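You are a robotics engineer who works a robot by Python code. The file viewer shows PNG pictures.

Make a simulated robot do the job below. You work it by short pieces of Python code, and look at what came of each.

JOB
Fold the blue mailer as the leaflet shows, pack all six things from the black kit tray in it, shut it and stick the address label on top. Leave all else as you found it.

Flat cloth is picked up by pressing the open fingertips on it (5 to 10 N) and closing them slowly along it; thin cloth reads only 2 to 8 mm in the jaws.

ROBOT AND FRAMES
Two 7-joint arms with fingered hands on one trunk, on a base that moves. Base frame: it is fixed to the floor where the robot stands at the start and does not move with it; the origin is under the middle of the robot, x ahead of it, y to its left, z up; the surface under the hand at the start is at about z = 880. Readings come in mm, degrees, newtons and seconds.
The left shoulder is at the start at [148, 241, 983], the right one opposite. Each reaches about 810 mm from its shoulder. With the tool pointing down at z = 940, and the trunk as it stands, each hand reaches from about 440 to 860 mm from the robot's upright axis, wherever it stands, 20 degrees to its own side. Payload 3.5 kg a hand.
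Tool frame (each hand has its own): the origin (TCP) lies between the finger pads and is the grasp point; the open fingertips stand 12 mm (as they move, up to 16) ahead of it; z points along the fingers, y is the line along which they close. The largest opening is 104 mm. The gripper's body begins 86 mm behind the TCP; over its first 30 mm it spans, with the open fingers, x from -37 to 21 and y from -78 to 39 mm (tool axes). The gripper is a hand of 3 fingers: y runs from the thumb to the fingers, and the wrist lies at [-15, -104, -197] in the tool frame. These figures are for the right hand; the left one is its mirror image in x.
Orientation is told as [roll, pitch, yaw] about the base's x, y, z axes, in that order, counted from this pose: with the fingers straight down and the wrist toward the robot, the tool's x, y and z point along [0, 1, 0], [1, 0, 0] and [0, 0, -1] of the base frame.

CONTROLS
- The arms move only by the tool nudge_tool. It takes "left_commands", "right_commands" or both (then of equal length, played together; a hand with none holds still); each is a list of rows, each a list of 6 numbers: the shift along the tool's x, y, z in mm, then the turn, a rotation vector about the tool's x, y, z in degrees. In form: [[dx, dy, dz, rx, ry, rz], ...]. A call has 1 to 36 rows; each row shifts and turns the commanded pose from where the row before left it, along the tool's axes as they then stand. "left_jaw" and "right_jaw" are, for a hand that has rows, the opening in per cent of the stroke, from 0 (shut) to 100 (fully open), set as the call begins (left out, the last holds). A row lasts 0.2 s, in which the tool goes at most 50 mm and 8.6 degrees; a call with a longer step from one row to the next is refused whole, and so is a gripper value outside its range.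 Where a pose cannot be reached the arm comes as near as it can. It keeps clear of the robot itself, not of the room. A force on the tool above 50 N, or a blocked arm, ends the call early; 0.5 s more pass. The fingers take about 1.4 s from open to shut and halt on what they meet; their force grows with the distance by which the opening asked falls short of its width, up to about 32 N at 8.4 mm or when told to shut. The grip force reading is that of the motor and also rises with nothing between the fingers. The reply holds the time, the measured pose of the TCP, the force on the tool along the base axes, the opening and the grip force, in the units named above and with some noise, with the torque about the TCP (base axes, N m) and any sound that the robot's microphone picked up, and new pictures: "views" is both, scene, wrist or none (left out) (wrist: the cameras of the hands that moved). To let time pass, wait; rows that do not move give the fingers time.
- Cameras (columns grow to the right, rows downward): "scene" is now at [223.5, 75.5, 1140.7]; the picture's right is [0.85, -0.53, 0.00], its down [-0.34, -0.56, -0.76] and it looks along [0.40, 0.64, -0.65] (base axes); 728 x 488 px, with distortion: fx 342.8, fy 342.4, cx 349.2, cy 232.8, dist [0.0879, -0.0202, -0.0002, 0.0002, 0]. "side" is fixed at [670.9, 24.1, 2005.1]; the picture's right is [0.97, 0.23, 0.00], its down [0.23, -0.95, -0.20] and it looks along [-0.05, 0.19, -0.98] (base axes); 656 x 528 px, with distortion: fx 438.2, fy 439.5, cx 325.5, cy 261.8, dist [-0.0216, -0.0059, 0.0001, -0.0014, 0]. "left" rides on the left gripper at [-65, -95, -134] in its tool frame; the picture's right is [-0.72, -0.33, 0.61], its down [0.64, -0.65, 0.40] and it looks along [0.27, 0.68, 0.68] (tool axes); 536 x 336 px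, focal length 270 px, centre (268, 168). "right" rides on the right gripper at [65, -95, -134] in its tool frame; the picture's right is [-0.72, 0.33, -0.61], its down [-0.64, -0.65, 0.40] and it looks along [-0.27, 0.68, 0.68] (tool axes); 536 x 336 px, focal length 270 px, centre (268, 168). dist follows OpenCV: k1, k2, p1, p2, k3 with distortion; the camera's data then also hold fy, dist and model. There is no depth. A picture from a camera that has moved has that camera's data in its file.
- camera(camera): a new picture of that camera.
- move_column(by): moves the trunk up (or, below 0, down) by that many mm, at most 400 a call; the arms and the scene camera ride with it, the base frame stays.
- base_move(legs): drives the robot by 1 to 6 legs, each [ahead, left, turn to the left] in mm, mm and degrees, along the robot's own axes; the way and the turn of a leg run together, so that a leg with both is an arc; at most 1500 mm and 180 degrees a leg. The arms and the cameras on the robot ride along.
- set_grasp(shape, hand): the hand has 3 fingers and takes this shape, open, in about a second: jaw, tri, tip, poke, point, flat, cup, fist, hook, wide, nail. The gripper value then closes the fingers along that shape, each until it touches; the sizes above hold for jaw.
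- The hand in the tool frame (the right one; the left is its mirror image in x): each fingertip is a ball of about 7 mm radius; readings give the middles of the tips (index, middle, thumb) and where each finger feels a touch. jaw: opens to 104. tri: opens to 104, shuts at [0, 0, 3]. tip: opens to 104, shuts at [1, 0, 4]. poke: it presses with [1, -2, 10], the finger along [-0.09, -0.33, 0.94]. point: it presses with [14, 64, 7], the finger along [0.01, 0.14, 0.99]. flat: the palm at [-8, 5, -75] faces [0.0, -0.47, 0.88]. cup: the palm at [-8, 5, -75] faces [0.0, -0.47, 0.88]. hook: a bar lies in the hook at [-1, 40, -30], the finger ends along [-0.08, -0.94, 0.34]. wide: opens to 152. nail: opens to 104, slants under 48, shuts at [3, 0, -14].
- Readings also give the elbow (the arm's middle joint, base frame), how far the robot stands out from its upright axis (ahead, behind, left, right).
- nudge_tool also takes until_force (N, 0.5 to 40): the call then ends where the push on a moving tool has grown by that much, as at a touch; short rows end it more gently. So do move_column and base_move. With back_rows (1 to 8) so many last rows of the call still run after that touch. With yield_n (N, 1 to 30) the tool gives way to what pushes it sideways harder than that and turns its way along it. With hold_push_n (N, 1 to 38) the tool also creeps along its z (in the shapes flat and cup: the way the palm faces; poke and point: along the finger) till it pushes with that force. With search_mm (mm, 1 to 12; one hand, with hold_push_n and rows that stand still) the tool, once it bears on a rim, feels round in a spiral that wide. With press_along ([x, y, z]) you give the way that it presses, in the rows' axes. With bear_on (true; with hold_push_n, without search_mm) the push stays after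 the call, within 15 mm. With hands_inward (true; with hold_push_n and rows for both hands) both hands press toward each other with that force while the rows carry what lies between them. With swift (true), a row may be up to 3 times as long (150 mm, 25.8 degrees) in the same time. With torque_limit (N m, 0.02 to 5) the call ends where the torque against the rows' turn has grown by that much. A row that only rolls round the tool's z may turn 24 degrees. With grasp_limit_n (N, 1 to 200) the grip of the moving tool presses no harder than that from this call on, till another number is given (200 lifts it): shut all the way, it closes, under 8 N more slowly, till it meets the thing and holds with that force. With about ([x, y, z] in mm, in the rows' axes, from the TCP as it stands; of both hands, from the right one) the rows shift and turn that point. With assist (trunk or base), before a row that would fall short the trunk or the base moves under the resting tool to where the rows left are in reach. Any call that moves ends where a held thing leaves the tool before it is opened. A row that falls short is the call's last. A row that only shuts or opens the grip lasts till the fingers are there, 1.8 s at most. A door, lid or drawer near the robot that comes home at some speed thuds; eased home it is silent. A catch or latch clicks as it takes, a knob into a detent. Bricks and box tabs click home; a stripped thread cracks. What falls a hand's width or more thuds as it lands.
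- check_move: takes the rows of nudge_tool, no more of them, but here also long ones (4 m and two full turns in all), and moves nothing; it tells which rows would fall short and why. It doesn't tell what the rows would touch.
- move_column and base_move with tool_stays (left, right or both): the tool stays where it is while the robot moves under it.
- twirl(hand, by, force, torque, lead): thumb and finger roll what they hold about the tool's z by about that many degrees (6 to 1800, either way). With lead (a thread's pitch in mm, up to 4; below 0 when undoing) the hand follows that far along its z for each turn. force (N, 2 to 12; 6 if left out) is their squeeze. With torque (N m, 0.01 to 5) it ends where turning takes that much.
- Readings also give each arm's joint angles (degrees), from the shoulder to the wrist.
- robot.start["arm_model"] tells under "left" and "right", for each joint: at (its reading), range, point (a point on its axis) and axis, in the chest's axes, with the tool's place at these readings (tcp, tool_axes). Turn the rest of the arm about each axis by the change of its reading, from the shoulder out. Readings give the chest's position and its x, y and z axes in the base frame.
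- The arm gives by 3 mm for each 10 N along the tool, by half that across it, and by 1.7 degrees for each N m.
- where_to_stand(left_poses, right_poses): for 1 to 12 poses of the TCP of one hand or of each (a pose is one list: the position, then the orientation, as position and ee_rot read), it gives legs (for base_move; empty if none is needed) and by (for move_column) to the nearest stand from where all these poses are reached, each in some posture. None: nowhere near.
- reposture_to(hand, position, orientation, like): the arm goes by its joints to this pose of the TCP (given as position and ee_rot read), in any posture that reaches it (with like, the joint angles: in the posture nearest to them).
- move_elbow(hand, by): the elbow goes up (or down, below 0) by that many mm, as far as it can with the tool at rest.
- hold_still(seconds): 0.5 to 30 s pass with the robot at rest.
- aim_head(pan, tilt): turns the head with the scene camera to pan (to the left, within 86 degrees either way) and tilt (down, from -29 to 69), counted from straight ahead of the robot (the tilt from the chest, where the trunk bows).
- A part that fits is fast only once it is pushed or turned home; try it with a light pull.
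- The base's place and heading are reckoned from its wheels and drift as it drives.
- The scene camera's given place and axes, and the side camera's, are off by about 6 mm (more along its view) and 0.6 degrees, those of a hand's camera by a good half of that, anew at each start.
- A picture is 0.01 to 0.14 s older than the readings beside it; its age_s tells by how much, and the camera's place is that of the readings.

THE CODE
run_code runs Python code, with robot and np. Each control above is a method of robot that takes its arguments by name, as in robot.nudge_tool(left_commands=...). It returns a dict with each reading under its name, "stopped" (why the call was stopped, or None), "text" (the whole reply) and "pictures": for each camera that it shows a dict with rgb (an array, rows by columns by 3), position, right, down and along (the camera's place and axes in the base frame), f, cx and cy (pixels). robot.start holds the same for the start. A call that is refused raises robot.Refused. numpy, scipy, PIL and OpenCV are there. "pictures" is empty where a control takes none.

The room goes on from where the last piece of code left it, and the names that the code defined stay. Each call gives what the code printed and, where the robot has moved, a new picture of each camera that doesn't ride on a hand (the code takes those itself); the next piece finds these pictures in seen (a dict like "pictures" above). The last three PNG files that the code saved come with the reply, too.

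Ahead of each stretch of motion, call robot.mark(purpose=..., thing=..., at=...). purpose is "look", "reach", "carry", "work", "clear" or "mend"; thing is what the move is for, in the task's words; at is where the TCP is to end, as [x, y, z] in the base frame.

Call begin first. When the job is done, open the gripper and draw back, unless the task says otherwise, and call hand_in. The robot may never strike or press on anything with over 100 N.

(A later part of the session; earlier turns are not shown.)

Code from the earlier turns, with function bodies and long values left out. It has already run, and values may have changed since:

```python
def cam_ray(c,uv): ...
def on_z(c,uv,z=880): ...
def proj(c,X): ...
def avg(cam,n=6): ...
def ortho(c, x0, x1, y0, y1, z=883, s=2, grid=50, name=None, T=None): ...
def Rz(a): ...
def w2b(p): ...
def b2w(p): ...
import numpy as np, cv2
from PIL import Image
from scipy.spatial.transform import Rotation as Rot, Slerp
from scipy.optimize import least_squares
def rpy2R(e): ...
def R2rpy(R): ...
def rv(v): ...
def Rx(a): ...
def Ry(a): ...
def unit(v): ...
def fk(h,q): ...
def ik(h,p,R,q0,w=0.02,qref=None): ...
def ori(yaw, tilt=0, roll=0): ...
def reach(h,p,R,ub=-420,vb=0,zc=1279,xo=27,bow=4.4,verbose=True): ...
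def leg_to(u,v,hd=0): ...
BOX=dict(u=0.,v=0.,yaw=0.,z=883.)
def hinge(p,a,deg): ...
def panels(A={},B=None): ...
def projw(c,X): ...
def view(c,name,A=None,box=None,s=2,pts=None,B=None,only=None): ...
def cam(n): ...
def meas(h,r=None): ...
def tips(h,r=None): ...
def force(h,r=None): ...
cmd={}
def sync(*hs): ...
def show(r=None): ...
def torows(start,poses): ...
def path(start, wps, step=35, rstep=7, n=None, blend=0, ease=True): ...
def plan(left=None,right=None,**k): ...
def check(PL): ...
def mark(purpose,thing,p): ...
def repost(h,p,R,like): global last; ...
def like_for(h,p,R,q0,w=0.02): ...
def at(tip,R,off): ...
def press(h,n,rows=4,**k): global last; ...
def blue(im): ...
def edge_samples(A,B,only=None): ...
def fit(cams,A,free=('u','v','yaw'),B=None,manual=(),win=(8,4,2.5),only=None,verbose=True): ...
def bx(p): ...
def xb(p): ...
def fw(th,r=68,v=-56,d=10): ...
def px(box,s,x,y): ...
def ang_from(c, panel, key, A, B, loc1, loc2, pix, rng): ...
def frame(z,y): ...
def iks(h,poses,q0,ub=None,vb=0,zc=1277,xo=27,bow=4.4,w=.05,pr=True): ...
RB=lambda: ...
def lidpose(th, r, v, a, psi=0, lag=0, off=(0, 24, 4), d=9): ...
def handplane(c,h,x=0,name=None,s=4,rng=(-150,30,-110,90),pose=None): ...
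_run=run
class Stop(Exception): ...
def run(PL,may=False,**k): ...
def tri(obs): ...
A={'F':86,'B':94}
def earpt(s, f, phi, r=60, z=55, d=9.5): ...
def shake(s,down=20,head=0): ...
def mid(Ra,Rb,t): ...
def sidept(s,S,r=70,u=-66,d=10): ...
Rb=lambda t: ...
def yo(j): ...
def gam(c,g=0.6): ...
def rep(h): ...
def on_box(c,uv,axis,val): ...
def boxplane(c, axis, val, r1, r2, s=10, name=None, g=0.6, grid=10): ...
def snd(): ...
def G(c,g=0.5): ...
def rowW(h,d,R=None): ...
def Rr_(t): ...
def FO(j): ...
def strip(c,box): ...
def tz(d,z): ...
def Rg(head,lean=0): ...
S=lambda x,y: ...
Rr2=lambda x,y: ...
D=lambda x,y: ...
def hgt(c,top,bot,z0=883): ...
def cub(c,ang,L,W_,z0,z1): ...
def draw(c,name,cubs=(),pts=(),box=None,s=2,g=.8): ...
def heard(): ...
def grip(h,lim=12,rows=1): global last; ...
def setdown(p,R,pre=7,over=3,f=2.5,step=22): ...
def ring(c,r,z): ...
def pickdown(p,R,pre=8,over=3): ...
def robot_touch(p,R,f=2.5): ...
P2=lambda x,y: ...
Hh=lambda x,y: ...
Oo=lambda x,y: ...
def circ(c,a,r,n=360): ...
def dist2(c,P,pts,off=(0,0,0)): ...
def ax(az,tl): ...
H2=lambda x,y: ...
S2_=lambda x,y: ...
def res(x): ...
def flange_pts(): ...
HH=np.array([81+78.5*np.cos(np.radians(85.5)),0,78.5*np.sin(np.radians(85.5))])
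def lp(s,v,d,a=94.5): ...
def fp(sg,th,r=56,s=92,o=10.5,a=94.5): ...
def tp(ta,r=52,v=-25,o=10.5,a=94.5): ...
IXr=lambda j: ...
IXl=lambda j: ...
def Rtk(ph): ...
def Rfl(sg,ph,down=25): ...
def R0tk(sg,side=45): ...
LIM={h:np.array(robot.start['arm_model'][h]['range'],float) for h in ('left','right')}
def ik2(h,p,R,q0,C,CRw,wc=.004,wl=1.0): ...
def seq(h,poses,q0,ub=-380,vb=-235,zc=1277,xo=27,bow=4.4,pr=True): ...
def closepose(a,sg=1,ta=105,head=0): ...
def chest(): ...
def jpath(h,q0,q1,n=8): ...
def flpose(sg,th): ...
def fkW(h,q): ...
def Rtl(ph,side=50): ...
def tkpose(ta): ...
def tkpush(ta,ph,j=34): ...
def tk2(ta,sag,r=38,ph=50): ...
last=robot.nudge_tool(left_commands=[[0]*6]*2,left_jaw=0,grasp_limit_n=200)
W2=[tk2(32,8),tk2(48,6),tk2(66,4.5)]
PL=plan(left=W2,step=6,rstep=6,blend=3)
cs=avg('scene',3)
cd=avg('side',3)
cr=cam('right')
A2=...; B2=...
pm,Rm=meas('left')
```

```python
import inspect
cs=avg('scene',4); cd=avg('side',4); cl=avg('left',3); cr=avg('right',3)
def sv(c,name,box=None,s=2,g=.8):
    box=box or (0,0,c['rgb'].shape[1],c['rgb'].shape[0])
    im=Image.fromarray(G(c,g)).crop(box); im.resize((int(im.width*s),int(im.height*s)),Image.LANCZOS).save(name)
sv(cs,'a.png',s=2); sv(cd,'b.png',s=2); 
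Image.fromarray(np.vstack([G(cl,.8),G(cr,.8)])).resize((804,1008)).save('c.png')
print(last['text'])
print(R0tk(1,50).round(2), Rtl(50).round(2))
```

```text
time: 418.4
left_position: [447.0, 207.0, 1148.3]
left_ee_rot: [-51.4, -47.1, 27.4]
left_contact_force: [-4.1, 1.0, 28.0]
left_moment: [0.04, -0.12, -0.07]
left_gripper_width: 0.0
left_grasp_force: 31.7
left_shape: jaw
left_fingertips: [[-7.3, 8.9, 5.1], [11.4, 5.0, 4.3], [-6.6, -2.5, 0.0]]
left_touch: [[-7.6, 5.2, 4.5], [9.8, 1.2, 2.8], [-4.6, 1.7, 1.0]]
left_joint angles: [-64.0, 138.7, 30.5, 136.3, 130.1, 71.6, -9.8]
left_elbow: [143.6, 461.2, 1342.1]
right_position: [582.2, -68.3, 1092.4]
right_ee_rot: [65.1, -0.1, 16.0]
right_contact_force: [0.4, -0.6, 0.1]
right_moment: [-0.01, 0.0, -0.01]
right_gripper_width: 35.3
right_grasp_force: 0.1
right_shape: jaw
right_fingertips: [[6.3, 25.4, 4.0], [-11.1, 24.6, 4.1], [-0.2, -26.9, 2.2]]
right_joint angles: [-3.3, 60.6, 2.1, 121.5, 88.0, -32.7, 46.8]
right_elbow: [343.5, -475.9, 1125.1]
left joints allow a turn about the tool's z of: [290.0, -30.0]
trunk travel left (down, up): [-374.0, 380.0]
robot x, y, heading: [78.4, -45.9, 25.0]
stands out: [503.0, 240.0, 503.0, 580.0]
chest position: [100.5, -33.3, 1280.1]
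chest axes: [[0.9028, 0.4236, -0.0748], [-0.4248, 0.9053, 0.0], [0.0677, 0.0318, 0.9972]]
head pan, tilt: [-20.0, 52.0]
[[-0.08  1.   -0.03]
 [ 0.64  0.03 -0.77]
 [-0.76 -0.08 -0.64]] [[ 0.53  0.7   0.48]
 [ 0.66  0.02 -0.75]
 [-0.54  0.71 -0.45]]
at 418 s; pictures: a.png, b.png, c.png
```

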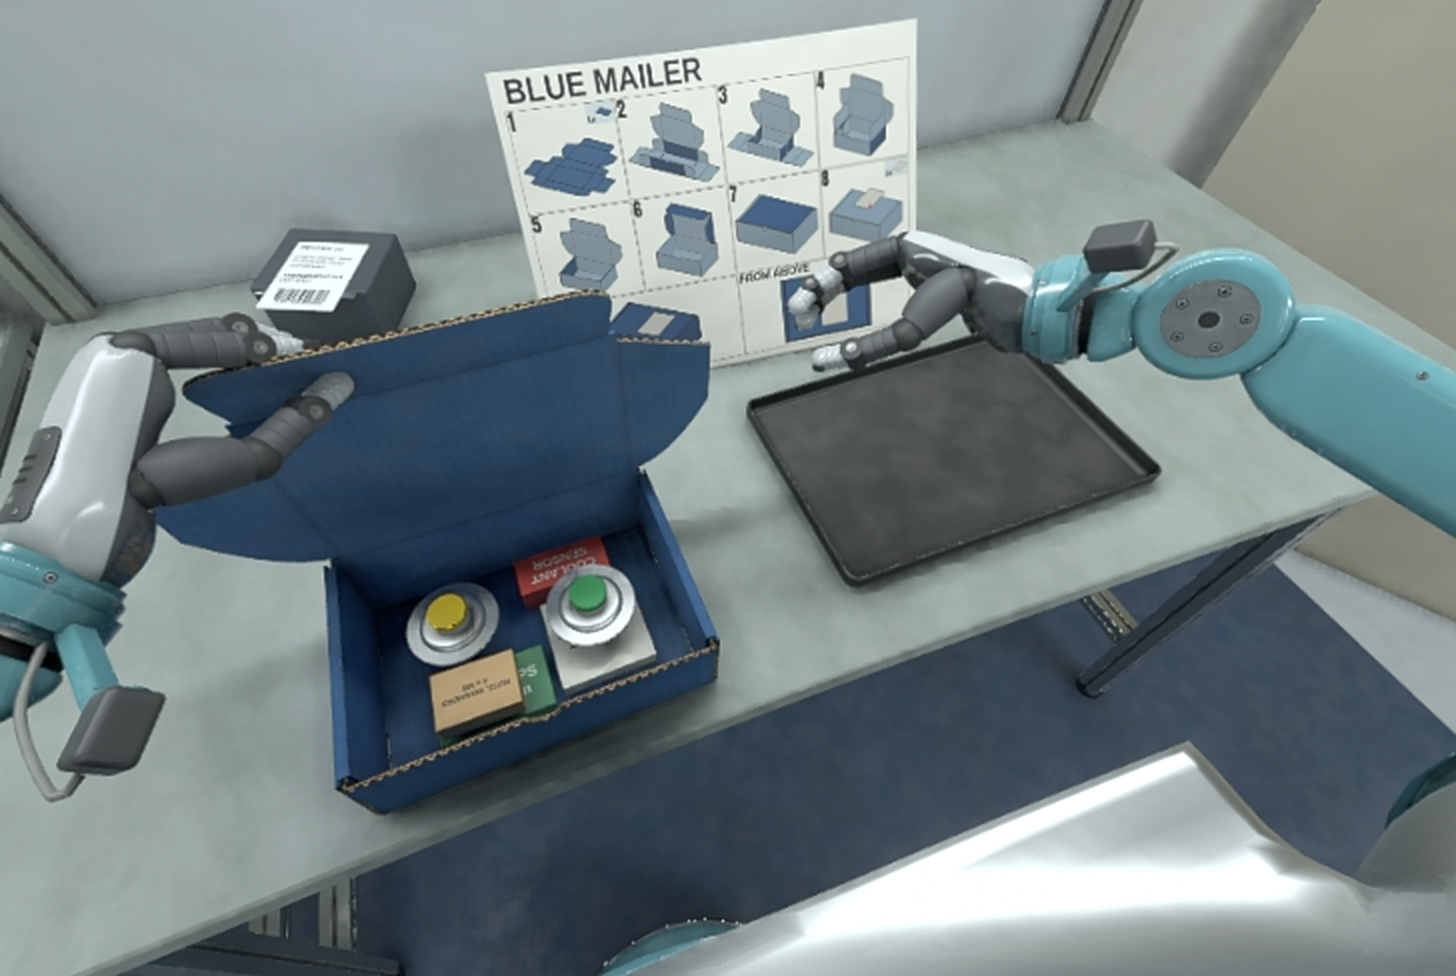

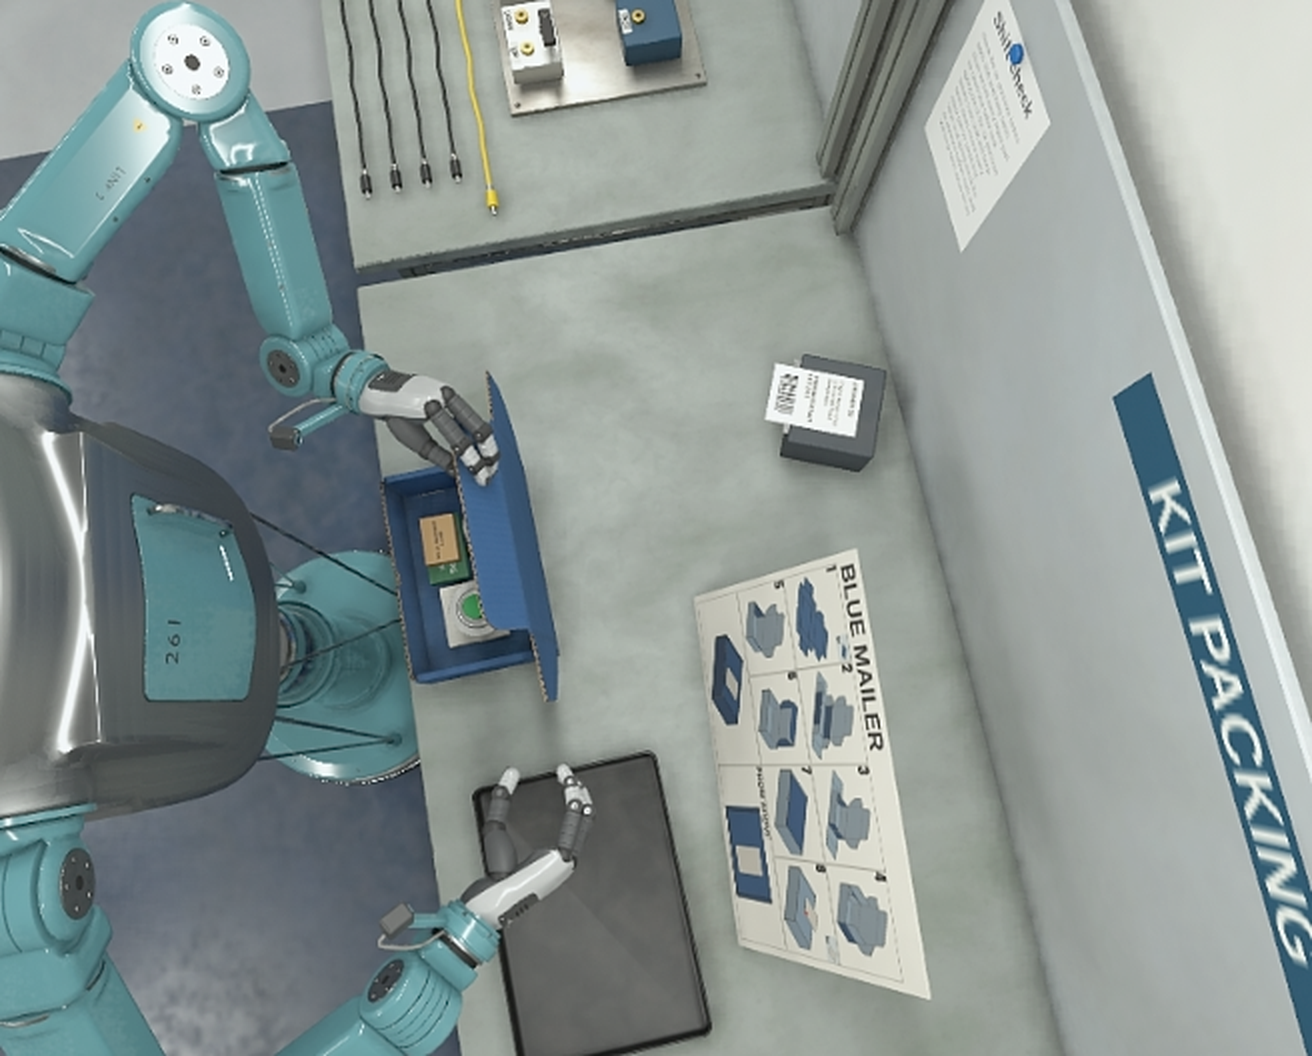

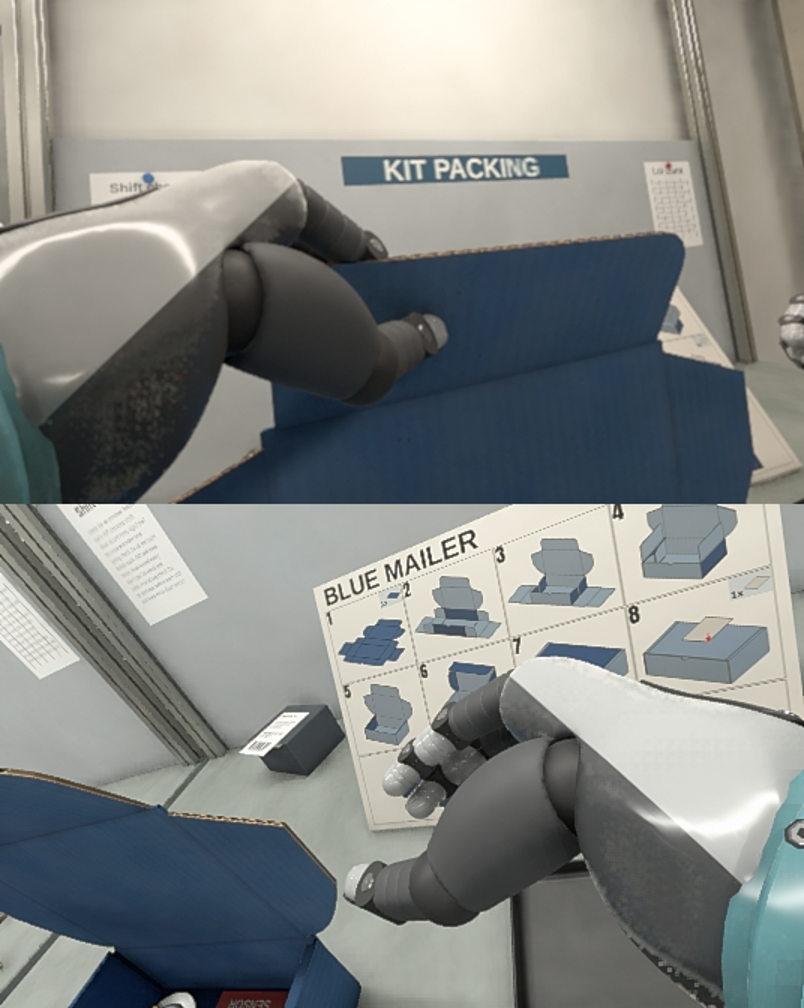

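```python
print(xb(W2[-1][0]), xb(meas('left')[0]))
cmd['left']=(W2[-1][0].copy(),W2[-1][1].copy())
W3=[tk2(t,6,r=37) for t in (70,75,80)]
for p,R in W3: print(xb(p).round(1))
PL=plan(left=W3,step=3,rstep=4); print({k:len(v) for k,v in PL.items() if hasattr(v,'__len__')} if isinstance(PL,dict) else type(PL))
check(PL)
def tkp(ta,j=34,r=41,sag=6,ph=50):
    R=Rtl(ph); 
    tip=tp(ta,r=r,v=50+7,o=9)-np.array([0,0,sag])
    return at(tip,R,np.array([9.,yo(j),4]))
for t in (80,90,100,112): print(t,xb(tkp(t)[0]).round(1))
print(xb(W3[-1][0]+W3[-1][1]@np.array([9,9,4])).round(1), xb(tp(80,r=41,v=57,o=9)).round(1))
```

```text
[ 66.41785323  51.71697414 249.67989108] [ 64.3181334   51.43405913 264.8       ]
[ 66.   51.7 245.4]
[ 64.8  51.7 242.4]
[ 63.9  51.7 239.3]
{'left': 5}
check(5 rows): every row is in reach
80 [ 39.5  54.3 235.7]
90 [ 36.8  54.3 228.9]
100 [ 35.3  54.3 221.7]
112 [ 35.1  54.3 213. ]
[ 76.9  54.4 239.1] [ 63.7  57.  252.7]
at 418 s; pictures: scene, side
```

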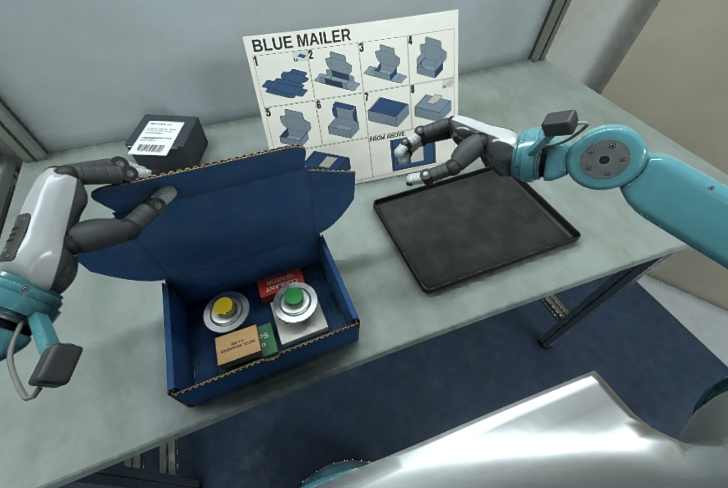

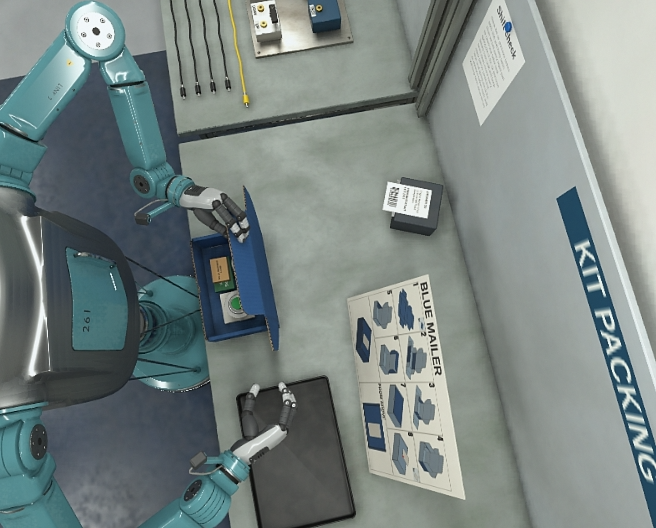

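```python
mark('work','tuck flap of the lid',W3[-1][0])
r=run(PL)
print(xb(meas('left')[0]), force('left'))
cs=avg('scene',2); cl=avg('left',2)
sv(cs,'a.png',box=(0,90,400,420),s=3); sv(cl,'c.png',s=2)
```

```text
t 419.9 stopped: None
  l [  59.2 -160.9 1129.1] rpy [-50.7 -46.3   2.3] F [-0.9  0.6  8.3] w 0.0 g 31.9 q [-67, 142, 28, 134, 128, 75, -8] tips [[65, -168, 1136], [72, -157, 1125], [55, -165, 1132]]
  r [  68.  -467.8 1092. ] rpy [65.1 -0.  -8.7] F [0.4 1.1 0.7] w 35.3 g 0.0 q [-3, 60, 1, 121, 88, -32, 46] tips [[94, -465, 1096], [92, -472, 1080], [42, -462, 1091]]
  > left_touch: [[-7.5, 6.3, 5.0], [10.6, 2.0, 3.9], [-5.1, 2.9, 1.7]]
  > left joints allow a turn about the tool's z of: [290.0, -30.0]
[ 64.53888633  51.88268831 245.6       ] [-0.91578558  0.64135542  8.3       ]
at 420 s; pictures: scene, side, a.png, c.png
```

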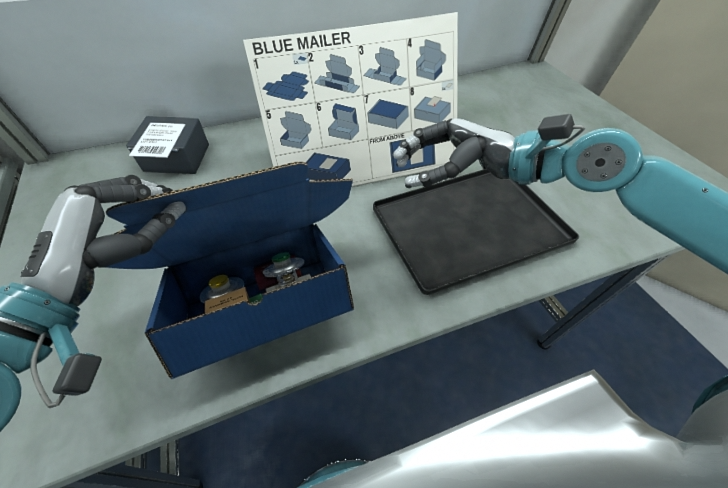

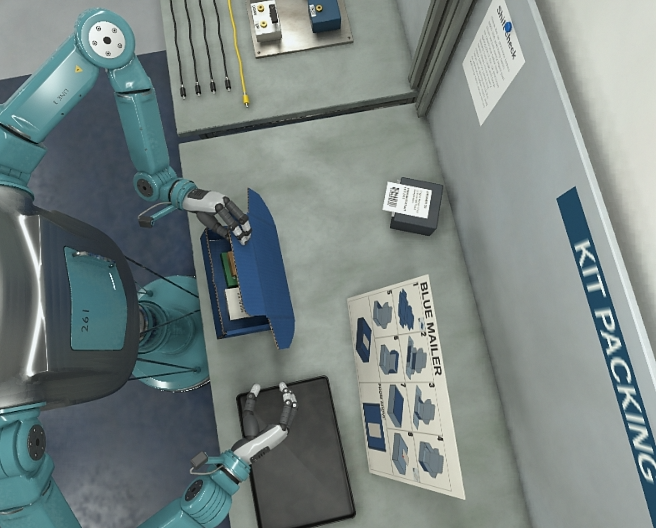

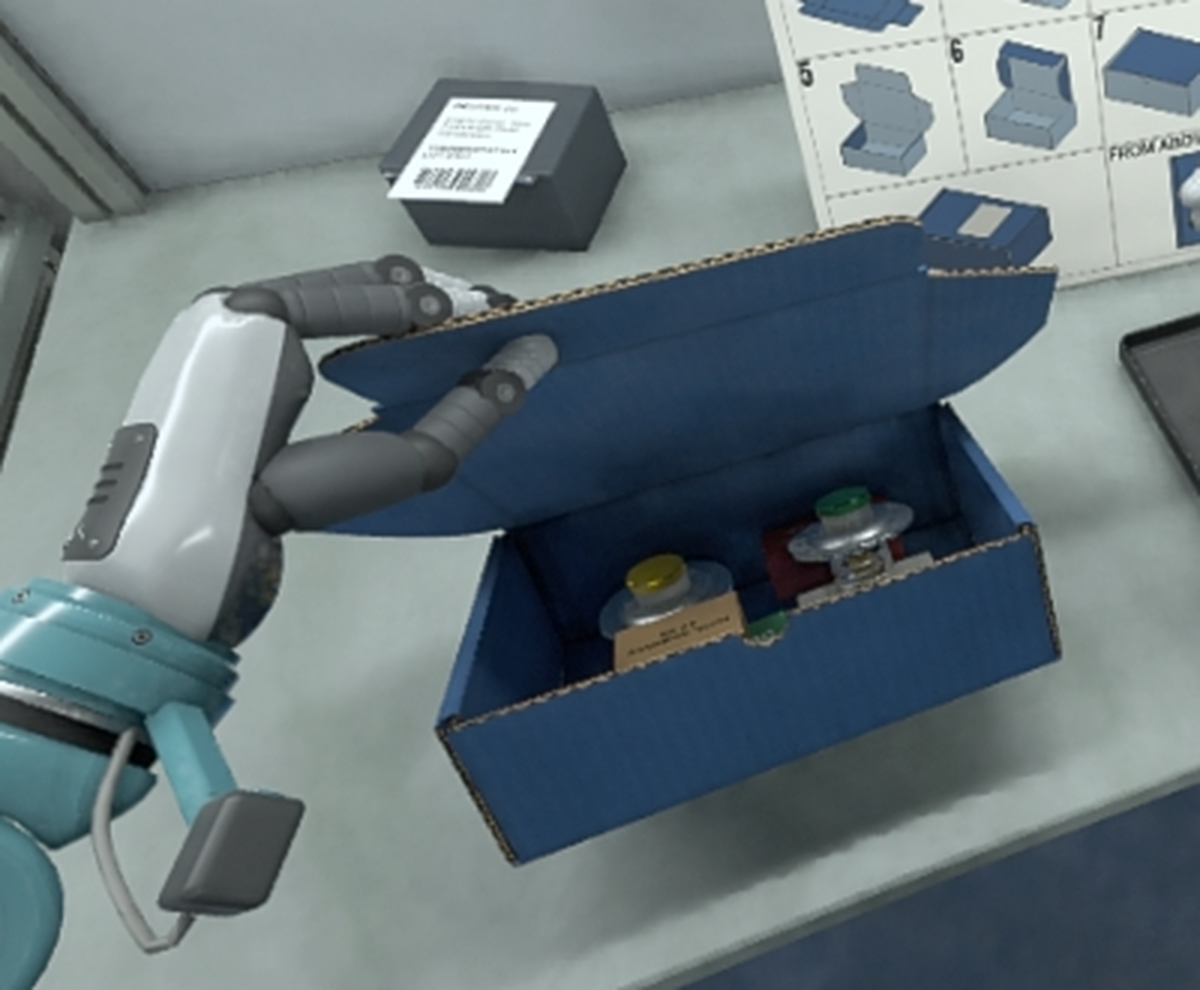

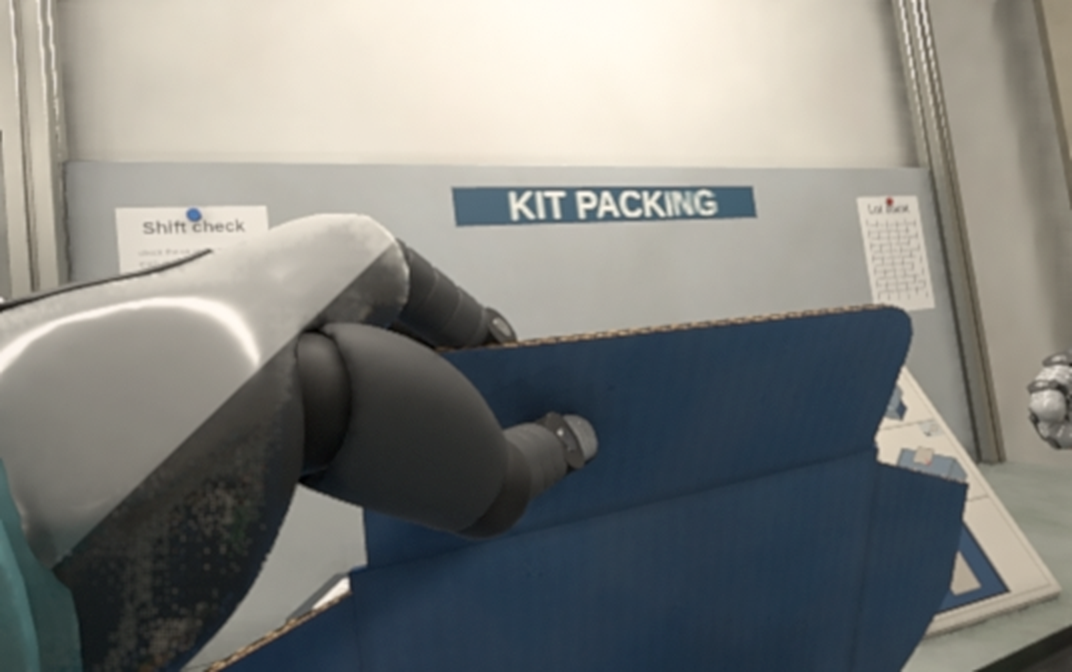

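```python
cs=avg('scene',4); cd=avg('side',4); cr=avg('right',3)
print(last['left_moment'], last['left_contact_force'])
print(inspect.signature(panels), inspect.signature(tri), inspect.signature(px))
P=panels(A); print(type(P), list(P.keys()) if isinstance(P,dict) else len(P))
k=list(P.keys())[0]; print(P[k])
sv(cs,'a.png',box=(80,130,380,400),s=4); sv(cd,'b.png',box=(180,170,320,370),s=6); sv(cr,'c.png',s=2)
```

```text
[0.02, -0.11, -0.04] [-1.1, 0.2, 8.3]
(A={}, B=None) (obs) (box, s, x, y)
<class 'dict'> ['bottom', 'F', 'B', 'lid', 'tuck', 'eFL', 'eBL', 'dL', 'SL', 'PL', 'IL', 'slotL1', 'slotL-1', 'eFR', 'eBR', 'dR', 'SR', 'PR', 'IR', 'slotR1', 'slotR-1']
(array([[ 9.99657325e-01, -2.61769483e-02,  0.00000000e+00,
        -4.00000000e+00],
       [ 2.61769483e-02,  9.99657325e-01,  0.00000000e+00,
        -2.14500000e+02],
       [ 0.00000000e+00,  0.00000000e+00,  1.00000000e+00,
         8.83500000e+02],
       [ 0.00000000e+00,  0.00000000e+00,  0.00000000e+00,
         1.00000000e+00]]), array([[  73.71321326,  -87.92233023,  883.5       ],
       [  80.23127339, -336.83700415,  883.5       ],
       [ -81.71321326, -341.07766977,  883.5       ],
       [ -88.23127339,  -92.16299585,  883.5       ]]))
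at 420 s; pictures: a.png, b.png, c.png
```

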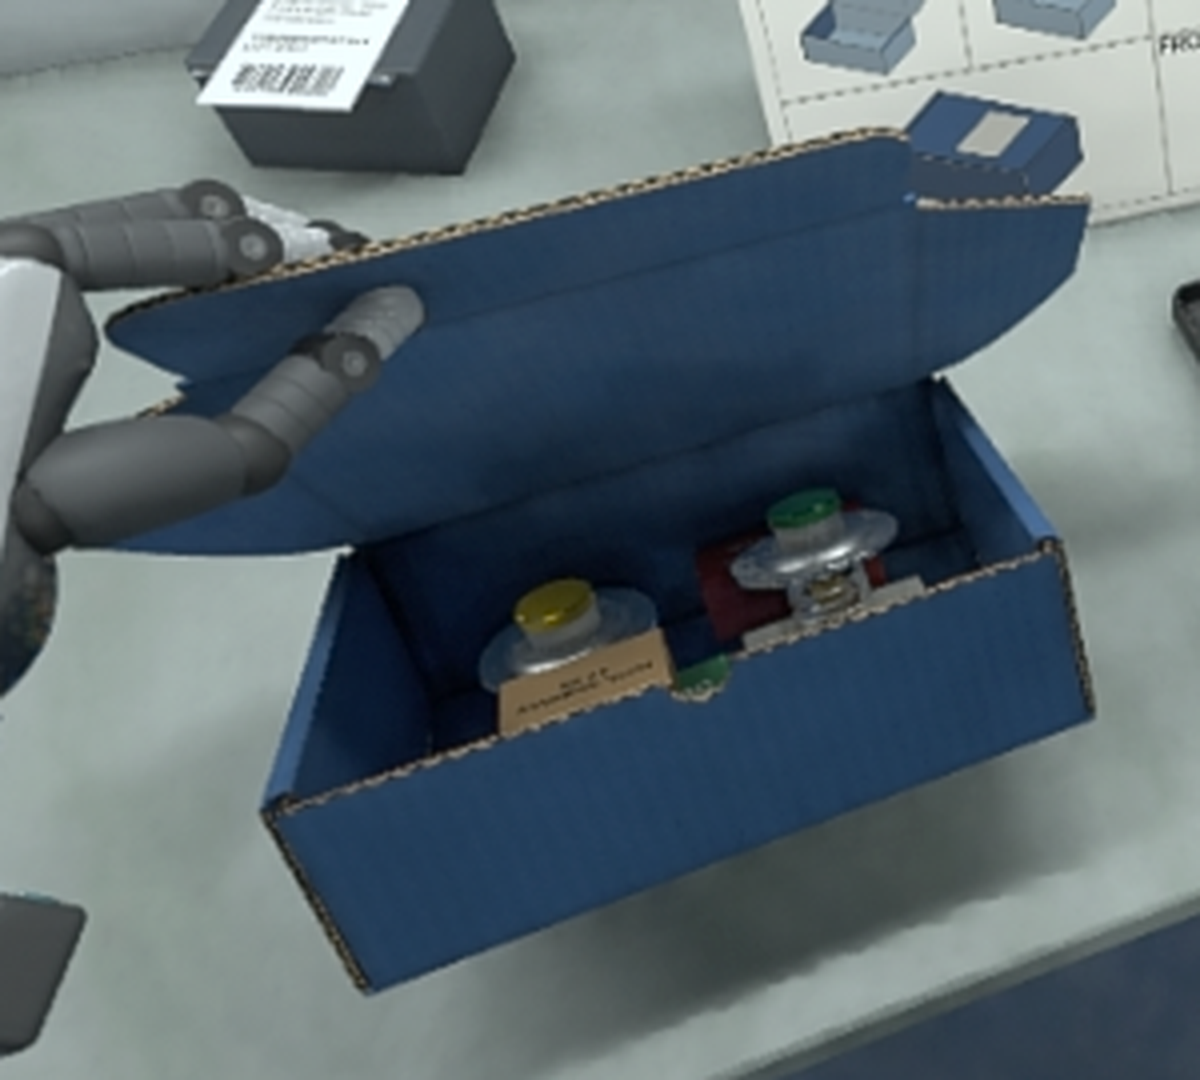

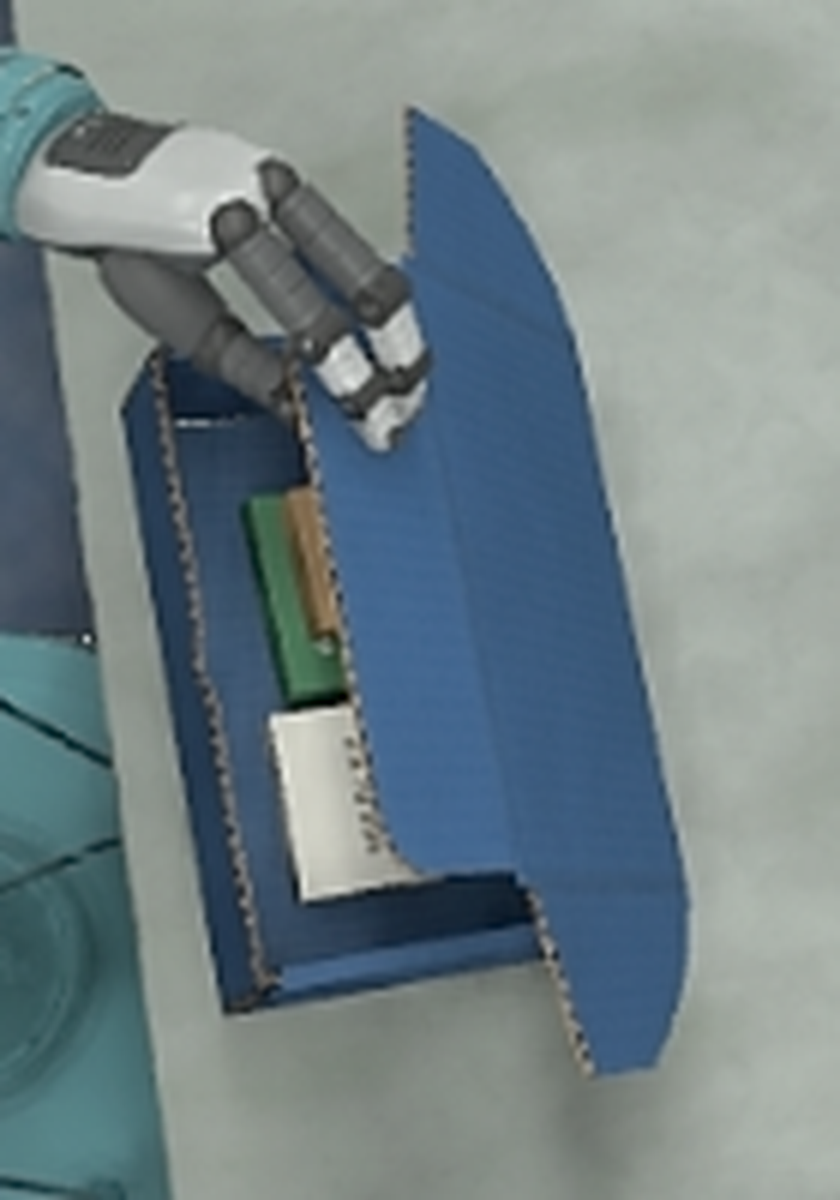

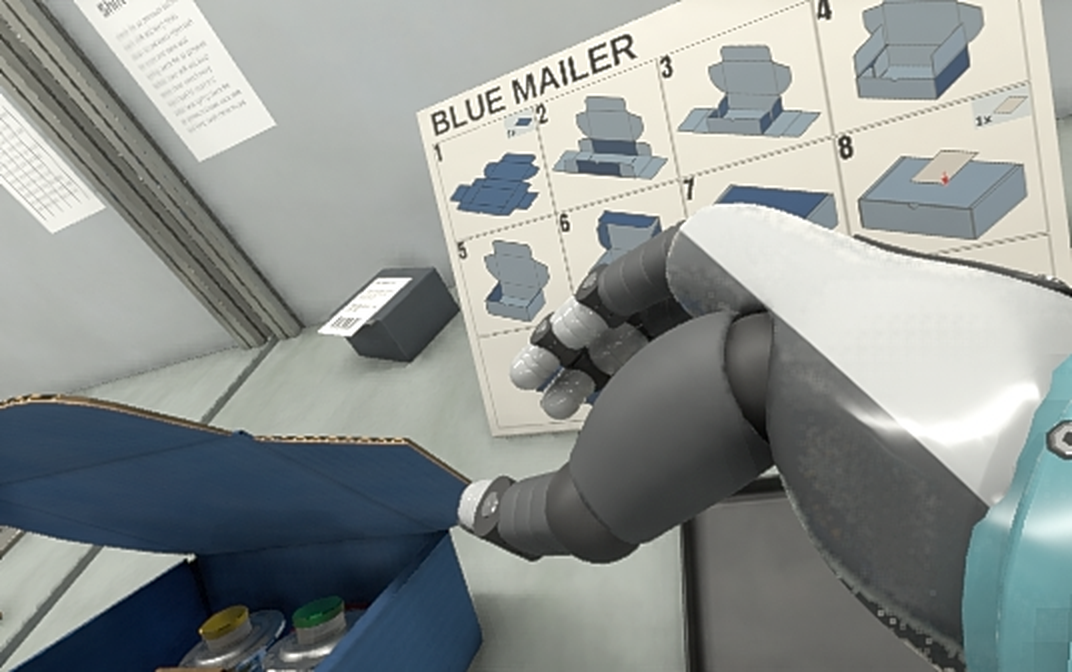

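```python
def tb(p,x):
    u,v,yaw,ga=x[:4]; e=np.array([82.7,0,-2.]); q=e+Ry(ga)@(np.array(p,float)-e); return Rz(yaw)@q+[u,v,883.5]
def lpb(s,v,d,a):
    t=np.radians(a); return HH+s*np.array([-np.cos(t),0,np.sin(t)])+d*np.array([-np.sin(t),0,-np.cos(t)])+[0,v,0]
print(Ry(20)@np.array([-100,0,0]))
bs=(80,130,380,400); bd=(180,170,320,370)
obs=[(cs,px(bs,4,265,810),lambda x:[-81,124.5,78]),(cs,px(bs,4,1055,540),lambda x:[-81,-124.5,78]),(cs,px(bs,4,368,992),lambda x:[-82,124.5,-1]),(cs,px(bs,4,1094,716),lambda x:[-82,-124.5,-1]),
(cs,px(bs,4,350,548),lambda x:HH+[0,116,0]),(cs,px(bs,4,935,378),lambda x:HH+[0,-116,0]),(cs,px(bs,4,910,198),lambda x:lpb(158.5,-113,0,x[4])),(cs,px(bs,4,178,385),lambda x:lpb(158.5,113,0,x[4])),
(cs,px(bs,4,1087,200),lambda x:lpb(127,-183,0,x[4])),
(cd,px(bd,6,124,412),lambda x:[-82,124.5,-1]),(cd,px(bd,6,225,1013),lambda x:[-82,-124.5,-1]),(cd,px(bd,6,158,350),lambda x:[-81,124.5,78]),(cd,px(bd,6,265,985),lambda x:[-81,-124.5,78]),(cd,px(bd,6,524,876),lambda x:lpb(158.5,-113,0,x[4])),(cd,px(bd,6,592,1076),lambda x:lpb(127,-183,0,x[4])),(cd,px(bd,6,410,106),lambda x:lpb(127,183,0,x[4]))]
def res(x):
    o=[]
    for c,q,f in obs:
        p=tb(f(x),x)
        if c is cd: p=p+[x[5],x[6],0]
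        o+=list(proj(c,np.array([w2b(p)]))[0]-q)
    return np.array(o)
s=least_squares(res,[-4,-214.5,1.5,25,55,-9,-4]); print(s.x.round(1), np.abs(s.fun).round(1))
x=s.x; cre=tb(lpb(158.5,50,0,x[4]),x); print('crease',xb(cre),'hinge',xb(tb(HH+[0,50,0],x)))
p,R=meas('left'); pin=p+R[:,2]*3.5+R[:,1]*3; print(xb(pin), np.linalg.norm((pin-cre)[[0,2]]))
```

```text
[-93.96926208   0.          34.20201433]
[   4.6 -212.8    1.9   26.8   46.5   -5.3   -8.3] [0.2 0.7 0.8 0.7 0.3 1.  1.1 1.9 4.8 1.6 4.  0.7 0.1 0.4 1.  0.2 0.2 0.9
 1.3 0.4 0.  0.2 0.  0.3 1.9 0.3 0.2 0.1 1.3 0.4 1.9 0.4]
crease [ 85.71453045  52.01820028 216.53336851] hinge [131.35961821  52.3250373   64.74838304]
[ 68.25168851  49.22582741 246.23733047] 34.41686417119757
at 420 s; pictures: none, as the robot has not moved
```

```python
p0,R0=cmd['left']; print(xb(p0))
tgt=p0+np.array([1,0,21.])
PL=plan(left=[(p0+np.array([0,0,8.]),R0),(tgt,R0)],step=1.3,rstep=4); check(PL)
mark('mend','blue mailer: set it back flat on the table',tgt)
r=run(PL); print(last['left_moment'], xb(meas('left')[0]))
cs=avg('scene',3); cd=avg('side',3)
sv(cs,'a.png',box=(60,110,400,430),s=3); sv(cd,'b.png',box=(180,170,320,370),s=5)
```

```text
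[ 63.87375218  51.71697414 239.31654234]
check(19 rows): every row is in reach
t 424.0 stopped: None
  l [  58.7 -161.4 1146.5] rpy [-50.5 -46.    1.9] F [-1.1 -2.1  4.7] w 0.0 g 31.8 q [-63, 142, 28, 136, 131, 74, -7] tips [[64, -169, 1153], [70, -156, 1140], [54, -165, 1148]]
  r [  68.3 -468.  1091.7] rpy [65.1 -0.  -8.7] F [-0.3 -0.5  0. ] w 35.3 g 0.1 q [-3, 60, 1, 121, 88, -32, 45] tips [[94, -466, 1096], [92, -473, 1080], [42, -462, 1091]]
  > left_touch: [[-7.2, 5.3, 3.5], [11.8, -2.8, 2.3], [-4.6, 2.1, 1.3]]
  > left joints allow a turn about the tool's z of: [290.0, -30.0]
[-0.01, 0.1, -0.04] [ 64.09453114  51.43263446 263.        ]
at 424 s; pictures: scene, side, a.png, b.png
```

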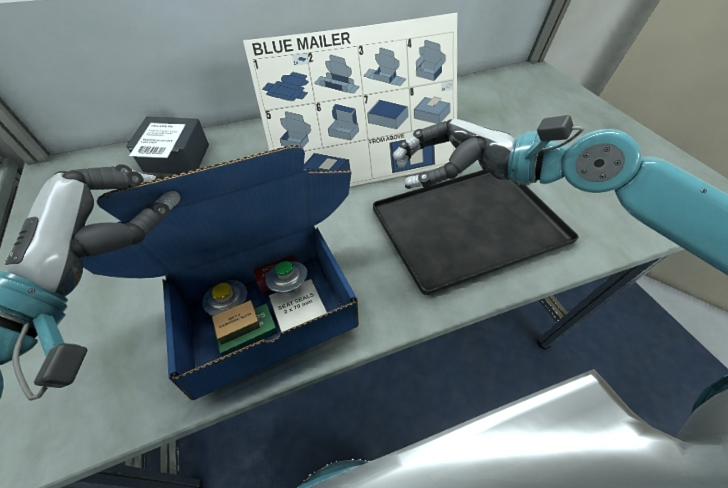

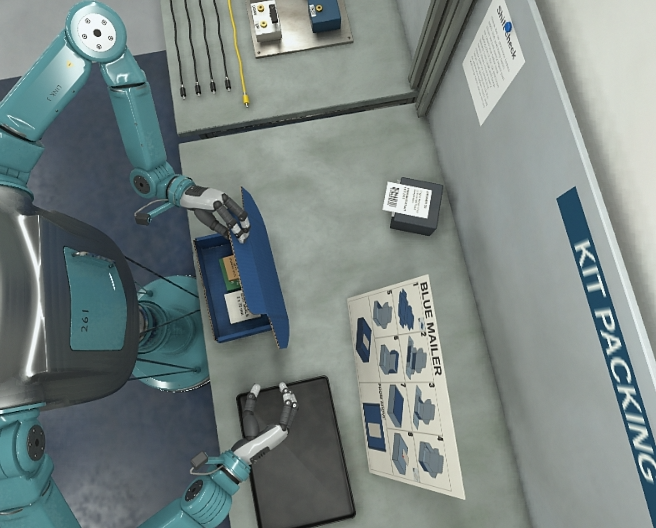

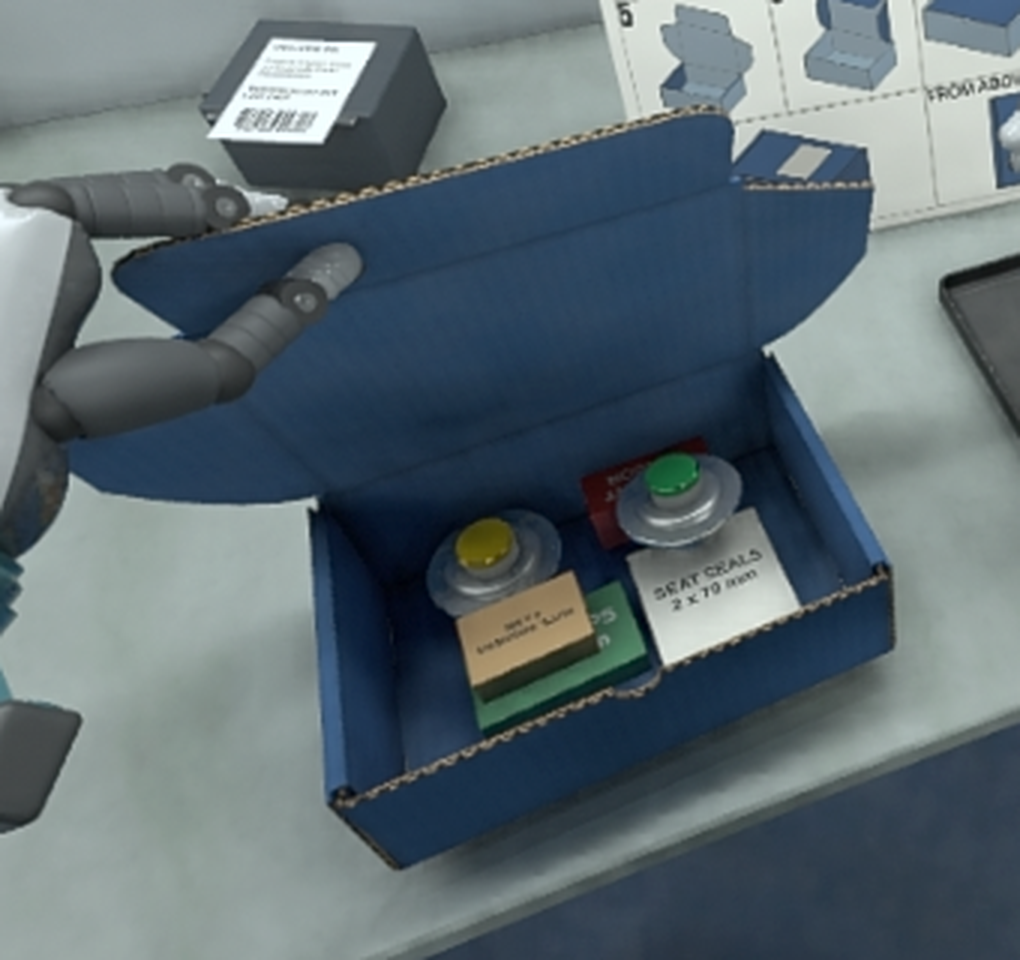

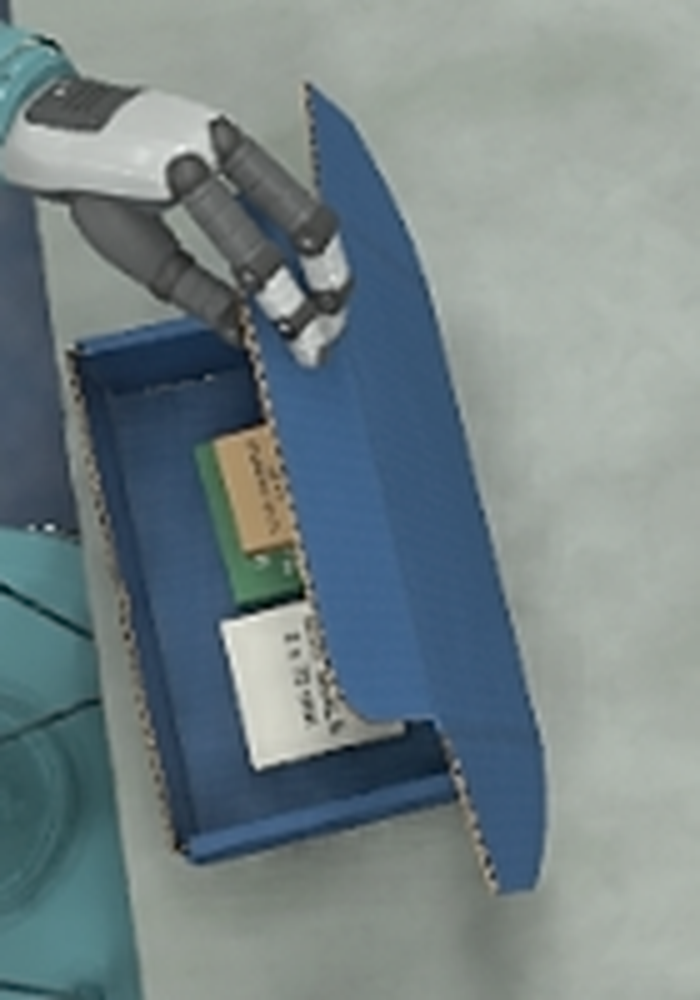

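```python
bs=(60,110,400,430); bd=(180,170,320,370)
obs=[(cs,px(bs,3,330,800),lambda x:[-81,124.5,78]),(cs,px(bs,3,890,568),lambda x:[-81,-124.5,78]),(cs,px(bs,3,397,868),lambda x:[-82,124.5,-1]),(cs,px(bs,3,895,648),lambda x:[-82,-124.5,-1]),
(cs,px(bs,3,315,500),lambda x:HH+[0,116,0]),(cs,px(bs,3,765,345),lambda x:HH+[0,-116,0]),(cs,px(bs,3,735,178),lambda x:lpb(158.5,-113,0,x[4])),(cs,px(bs,3,178,337),lambda x:lpb(158.5,113,0,x[4])),
(cs,px(bs,3,872,183),lambda x:lpb(127,-183,0,x[4])),
(cd,px(bd,5,70,350),lambda x:[-81,124.5,78]),(cd,px(bd,5,178,855),lambda x:[-81,-124.5,78]),(cd,px(bd,5,437,720),lambda x:lpb(158.5,-113,0,x[4])),(cd,px(bd,5,497,893),lambda x:lpb(127,-183,0,x[4])),(cd,px(bd,5,308,82),lambda x:lpb(127,183,0,x[4]))]
s=least_squares(res,[-4,-214.5,1.5,10,70,-9,-4]); print(s.x.round(1), np.abs(s.fun).round(1))
x=s.x; cre=tb(lpb(158.5,50,0,x[4]),x); print('crease',xb(cre),'hinge',xb(tb(HH+[0,50,0],x)))
p,R=meas('left'); pin=p+R[:,2]*3.5+R[:,1]*1.5; print(xb(pin), np.linalg.norm((pin-cre)[[0,2]]))
```

```text
[  10.6 -215.8    4.4    6.9   73.7   -7.5   -7.9] [0.  0.5 1.6 0.1 1.3 0.8 1.1 1.6 5.2 1.8 4.1 3.  0.  0.6 0.1 0.7 0.2 0.1
 0.3 0.4 1.1 0.1 0.4 0.9 1.1 0.4 2.3 0.2]
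crease [ 84.06753774  51.97109455 230.84595104] hinge [109.88765263  53.29123793  74.46875037]
[ 66.7567558   48.75046874 262.53250999] 36.06362637241714
at 424 s; pictures: none, as the robot has not moved
```

```python
BOX.update(u=10.0,v=-215.5,yaw=4.2)
print(Rfl(-1,10).round(2), cmd['right'][1].round(2))
qr=np.array(last['right_joint angles'])
for ph,dn in ((10,25),(-5,25),(-15,30),(0,40)):
    R=Rfl(-1,ph,dn); P=at(bx([-50,-117,85.5]),R,[-11,yo(36),4])
    print(ph,dn,P[0].round(0)); seq('right',[P],qr)
    PL=plan(right=[(P[0]+[8,-6,45],R),P],step=25,rstep=6); check(PL)
print(LIM['right'].T)
```

```text
[[ 0.04  0.99  0.09]
 [ 0.42 -0.1   0.9 ]
 [ 0.91  0.   -0.42]] [[ 0.06  0.99  0.14]
 [ 0.42 -0.15  0.9 ]
 [ 0.91  0.   -0.42]]
10 25 [ -57. -332.  981.]
[-22  38 -14 135  46 -28  53] 0.0 elbow [-416 -655 1046] wrist [-179 -506 1050]
check(11 rows): every row is in reach
-5 25 [ -57. -339.  981.]
[ -9  52 -21 127  83 -26  27] 0.0 elbow [-352 -707 1081] wrist [-130 -539 1050]
check(11 rows): every row is in reach
-15 30 [ -56. -342.  981.]
[ -3  48 -17 124  88 -43  18] 0.0 elbow [-334 -693 1064] wrist [ -96 -545 1066]
check(11 rows): every row is in reach
0 40 [ -57. -334.  980.]
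[-10  45 -18 139  43 -44  56] 0.0 elbow [-360 -683 1056] wrist [-150 -502 1095]
check(11 rows): every row is in reach
[[ -66.  -23. -147.    2. -164. -115. -172.]
 [ 170.  147.  147.  144.  164.  115.  172.]]
at 424 s; pictures: scene, side
```

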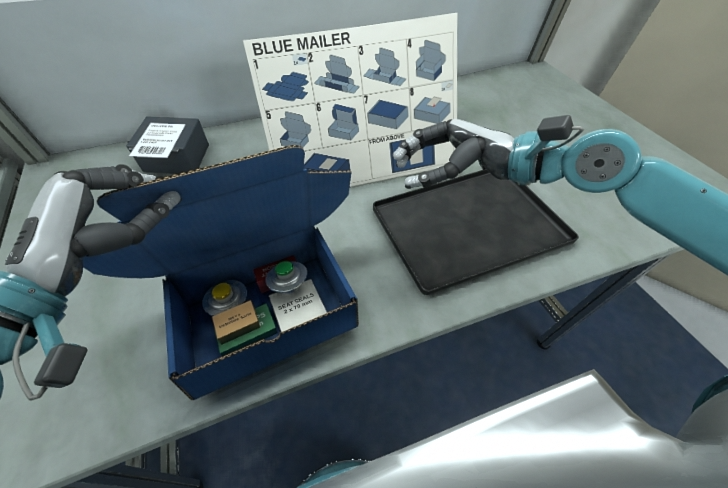

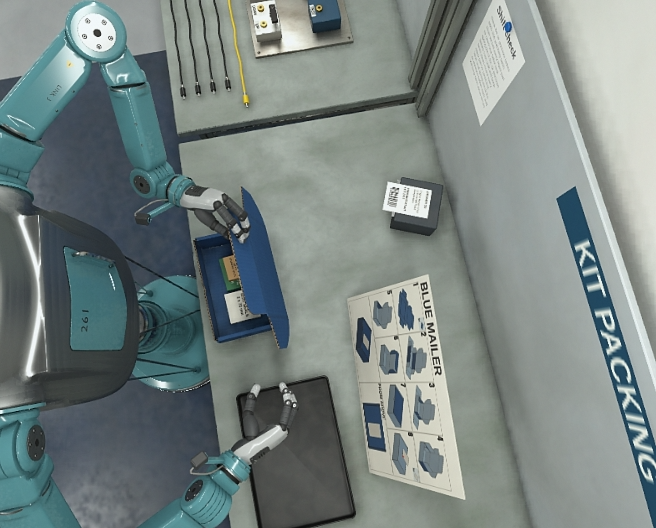

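```python
RH=Rfl(-1,-3,25); PH=at(bx([-50,-117,85.5]),RH,[-11,yo(36),4])
PL=plan(right=[(PH[0]+[14,-14,50],RH),(PH[0]+[8,0,30],RH)],step=28,rstep=6,blend=15); check(PL)
mark('mend','blue mailer: hold it down on the table',PH[0])
r=run(PL)
cs=avg('scene',2); cr=avg('right',2); cd=avg('side',2)
sv(cs,'a.png',box=(200,170,500,400),s=3); sv(cd,'b.png',box=(160,260,300,420),s=5); sv(cr,'c.png',s=2)
```

```text
check(9 rows): every row is in reach
t 427.0 stopped: None
  l [  58.9 -161.4 1146.7] rpy [-50.5 -45.9   1.9] F [-0.8 -0.7  4.6] w 0.0 g 31.9 q [-63, 142, 28, 136, 131, 74, -7] tips [[64, -169, 1154], [70, -156, 1140], [54, -165, 1148]]
  r [ -48.1 -342.1 1010.6] rpy [65.1  0.2  7.5] F [-0.8 -0.2  0.2] w 35.3 g 0.0 q [-10, 50, -16, 130, 77, -30, 35] tips [[-24, -333, 1015], [-24, -340, 999], [-75, -344, 1010]]
  > left_touch: [[-7.5, 5.0, 3.8], [12.1, -2.2, 2.8], [-4.5, 2.7, 1.0]]
  > right joints allow a turn about the tool's z of: [130.0, 0.0]
at 427 s; pictures: scene, side, a.png, b.png, c.png
```

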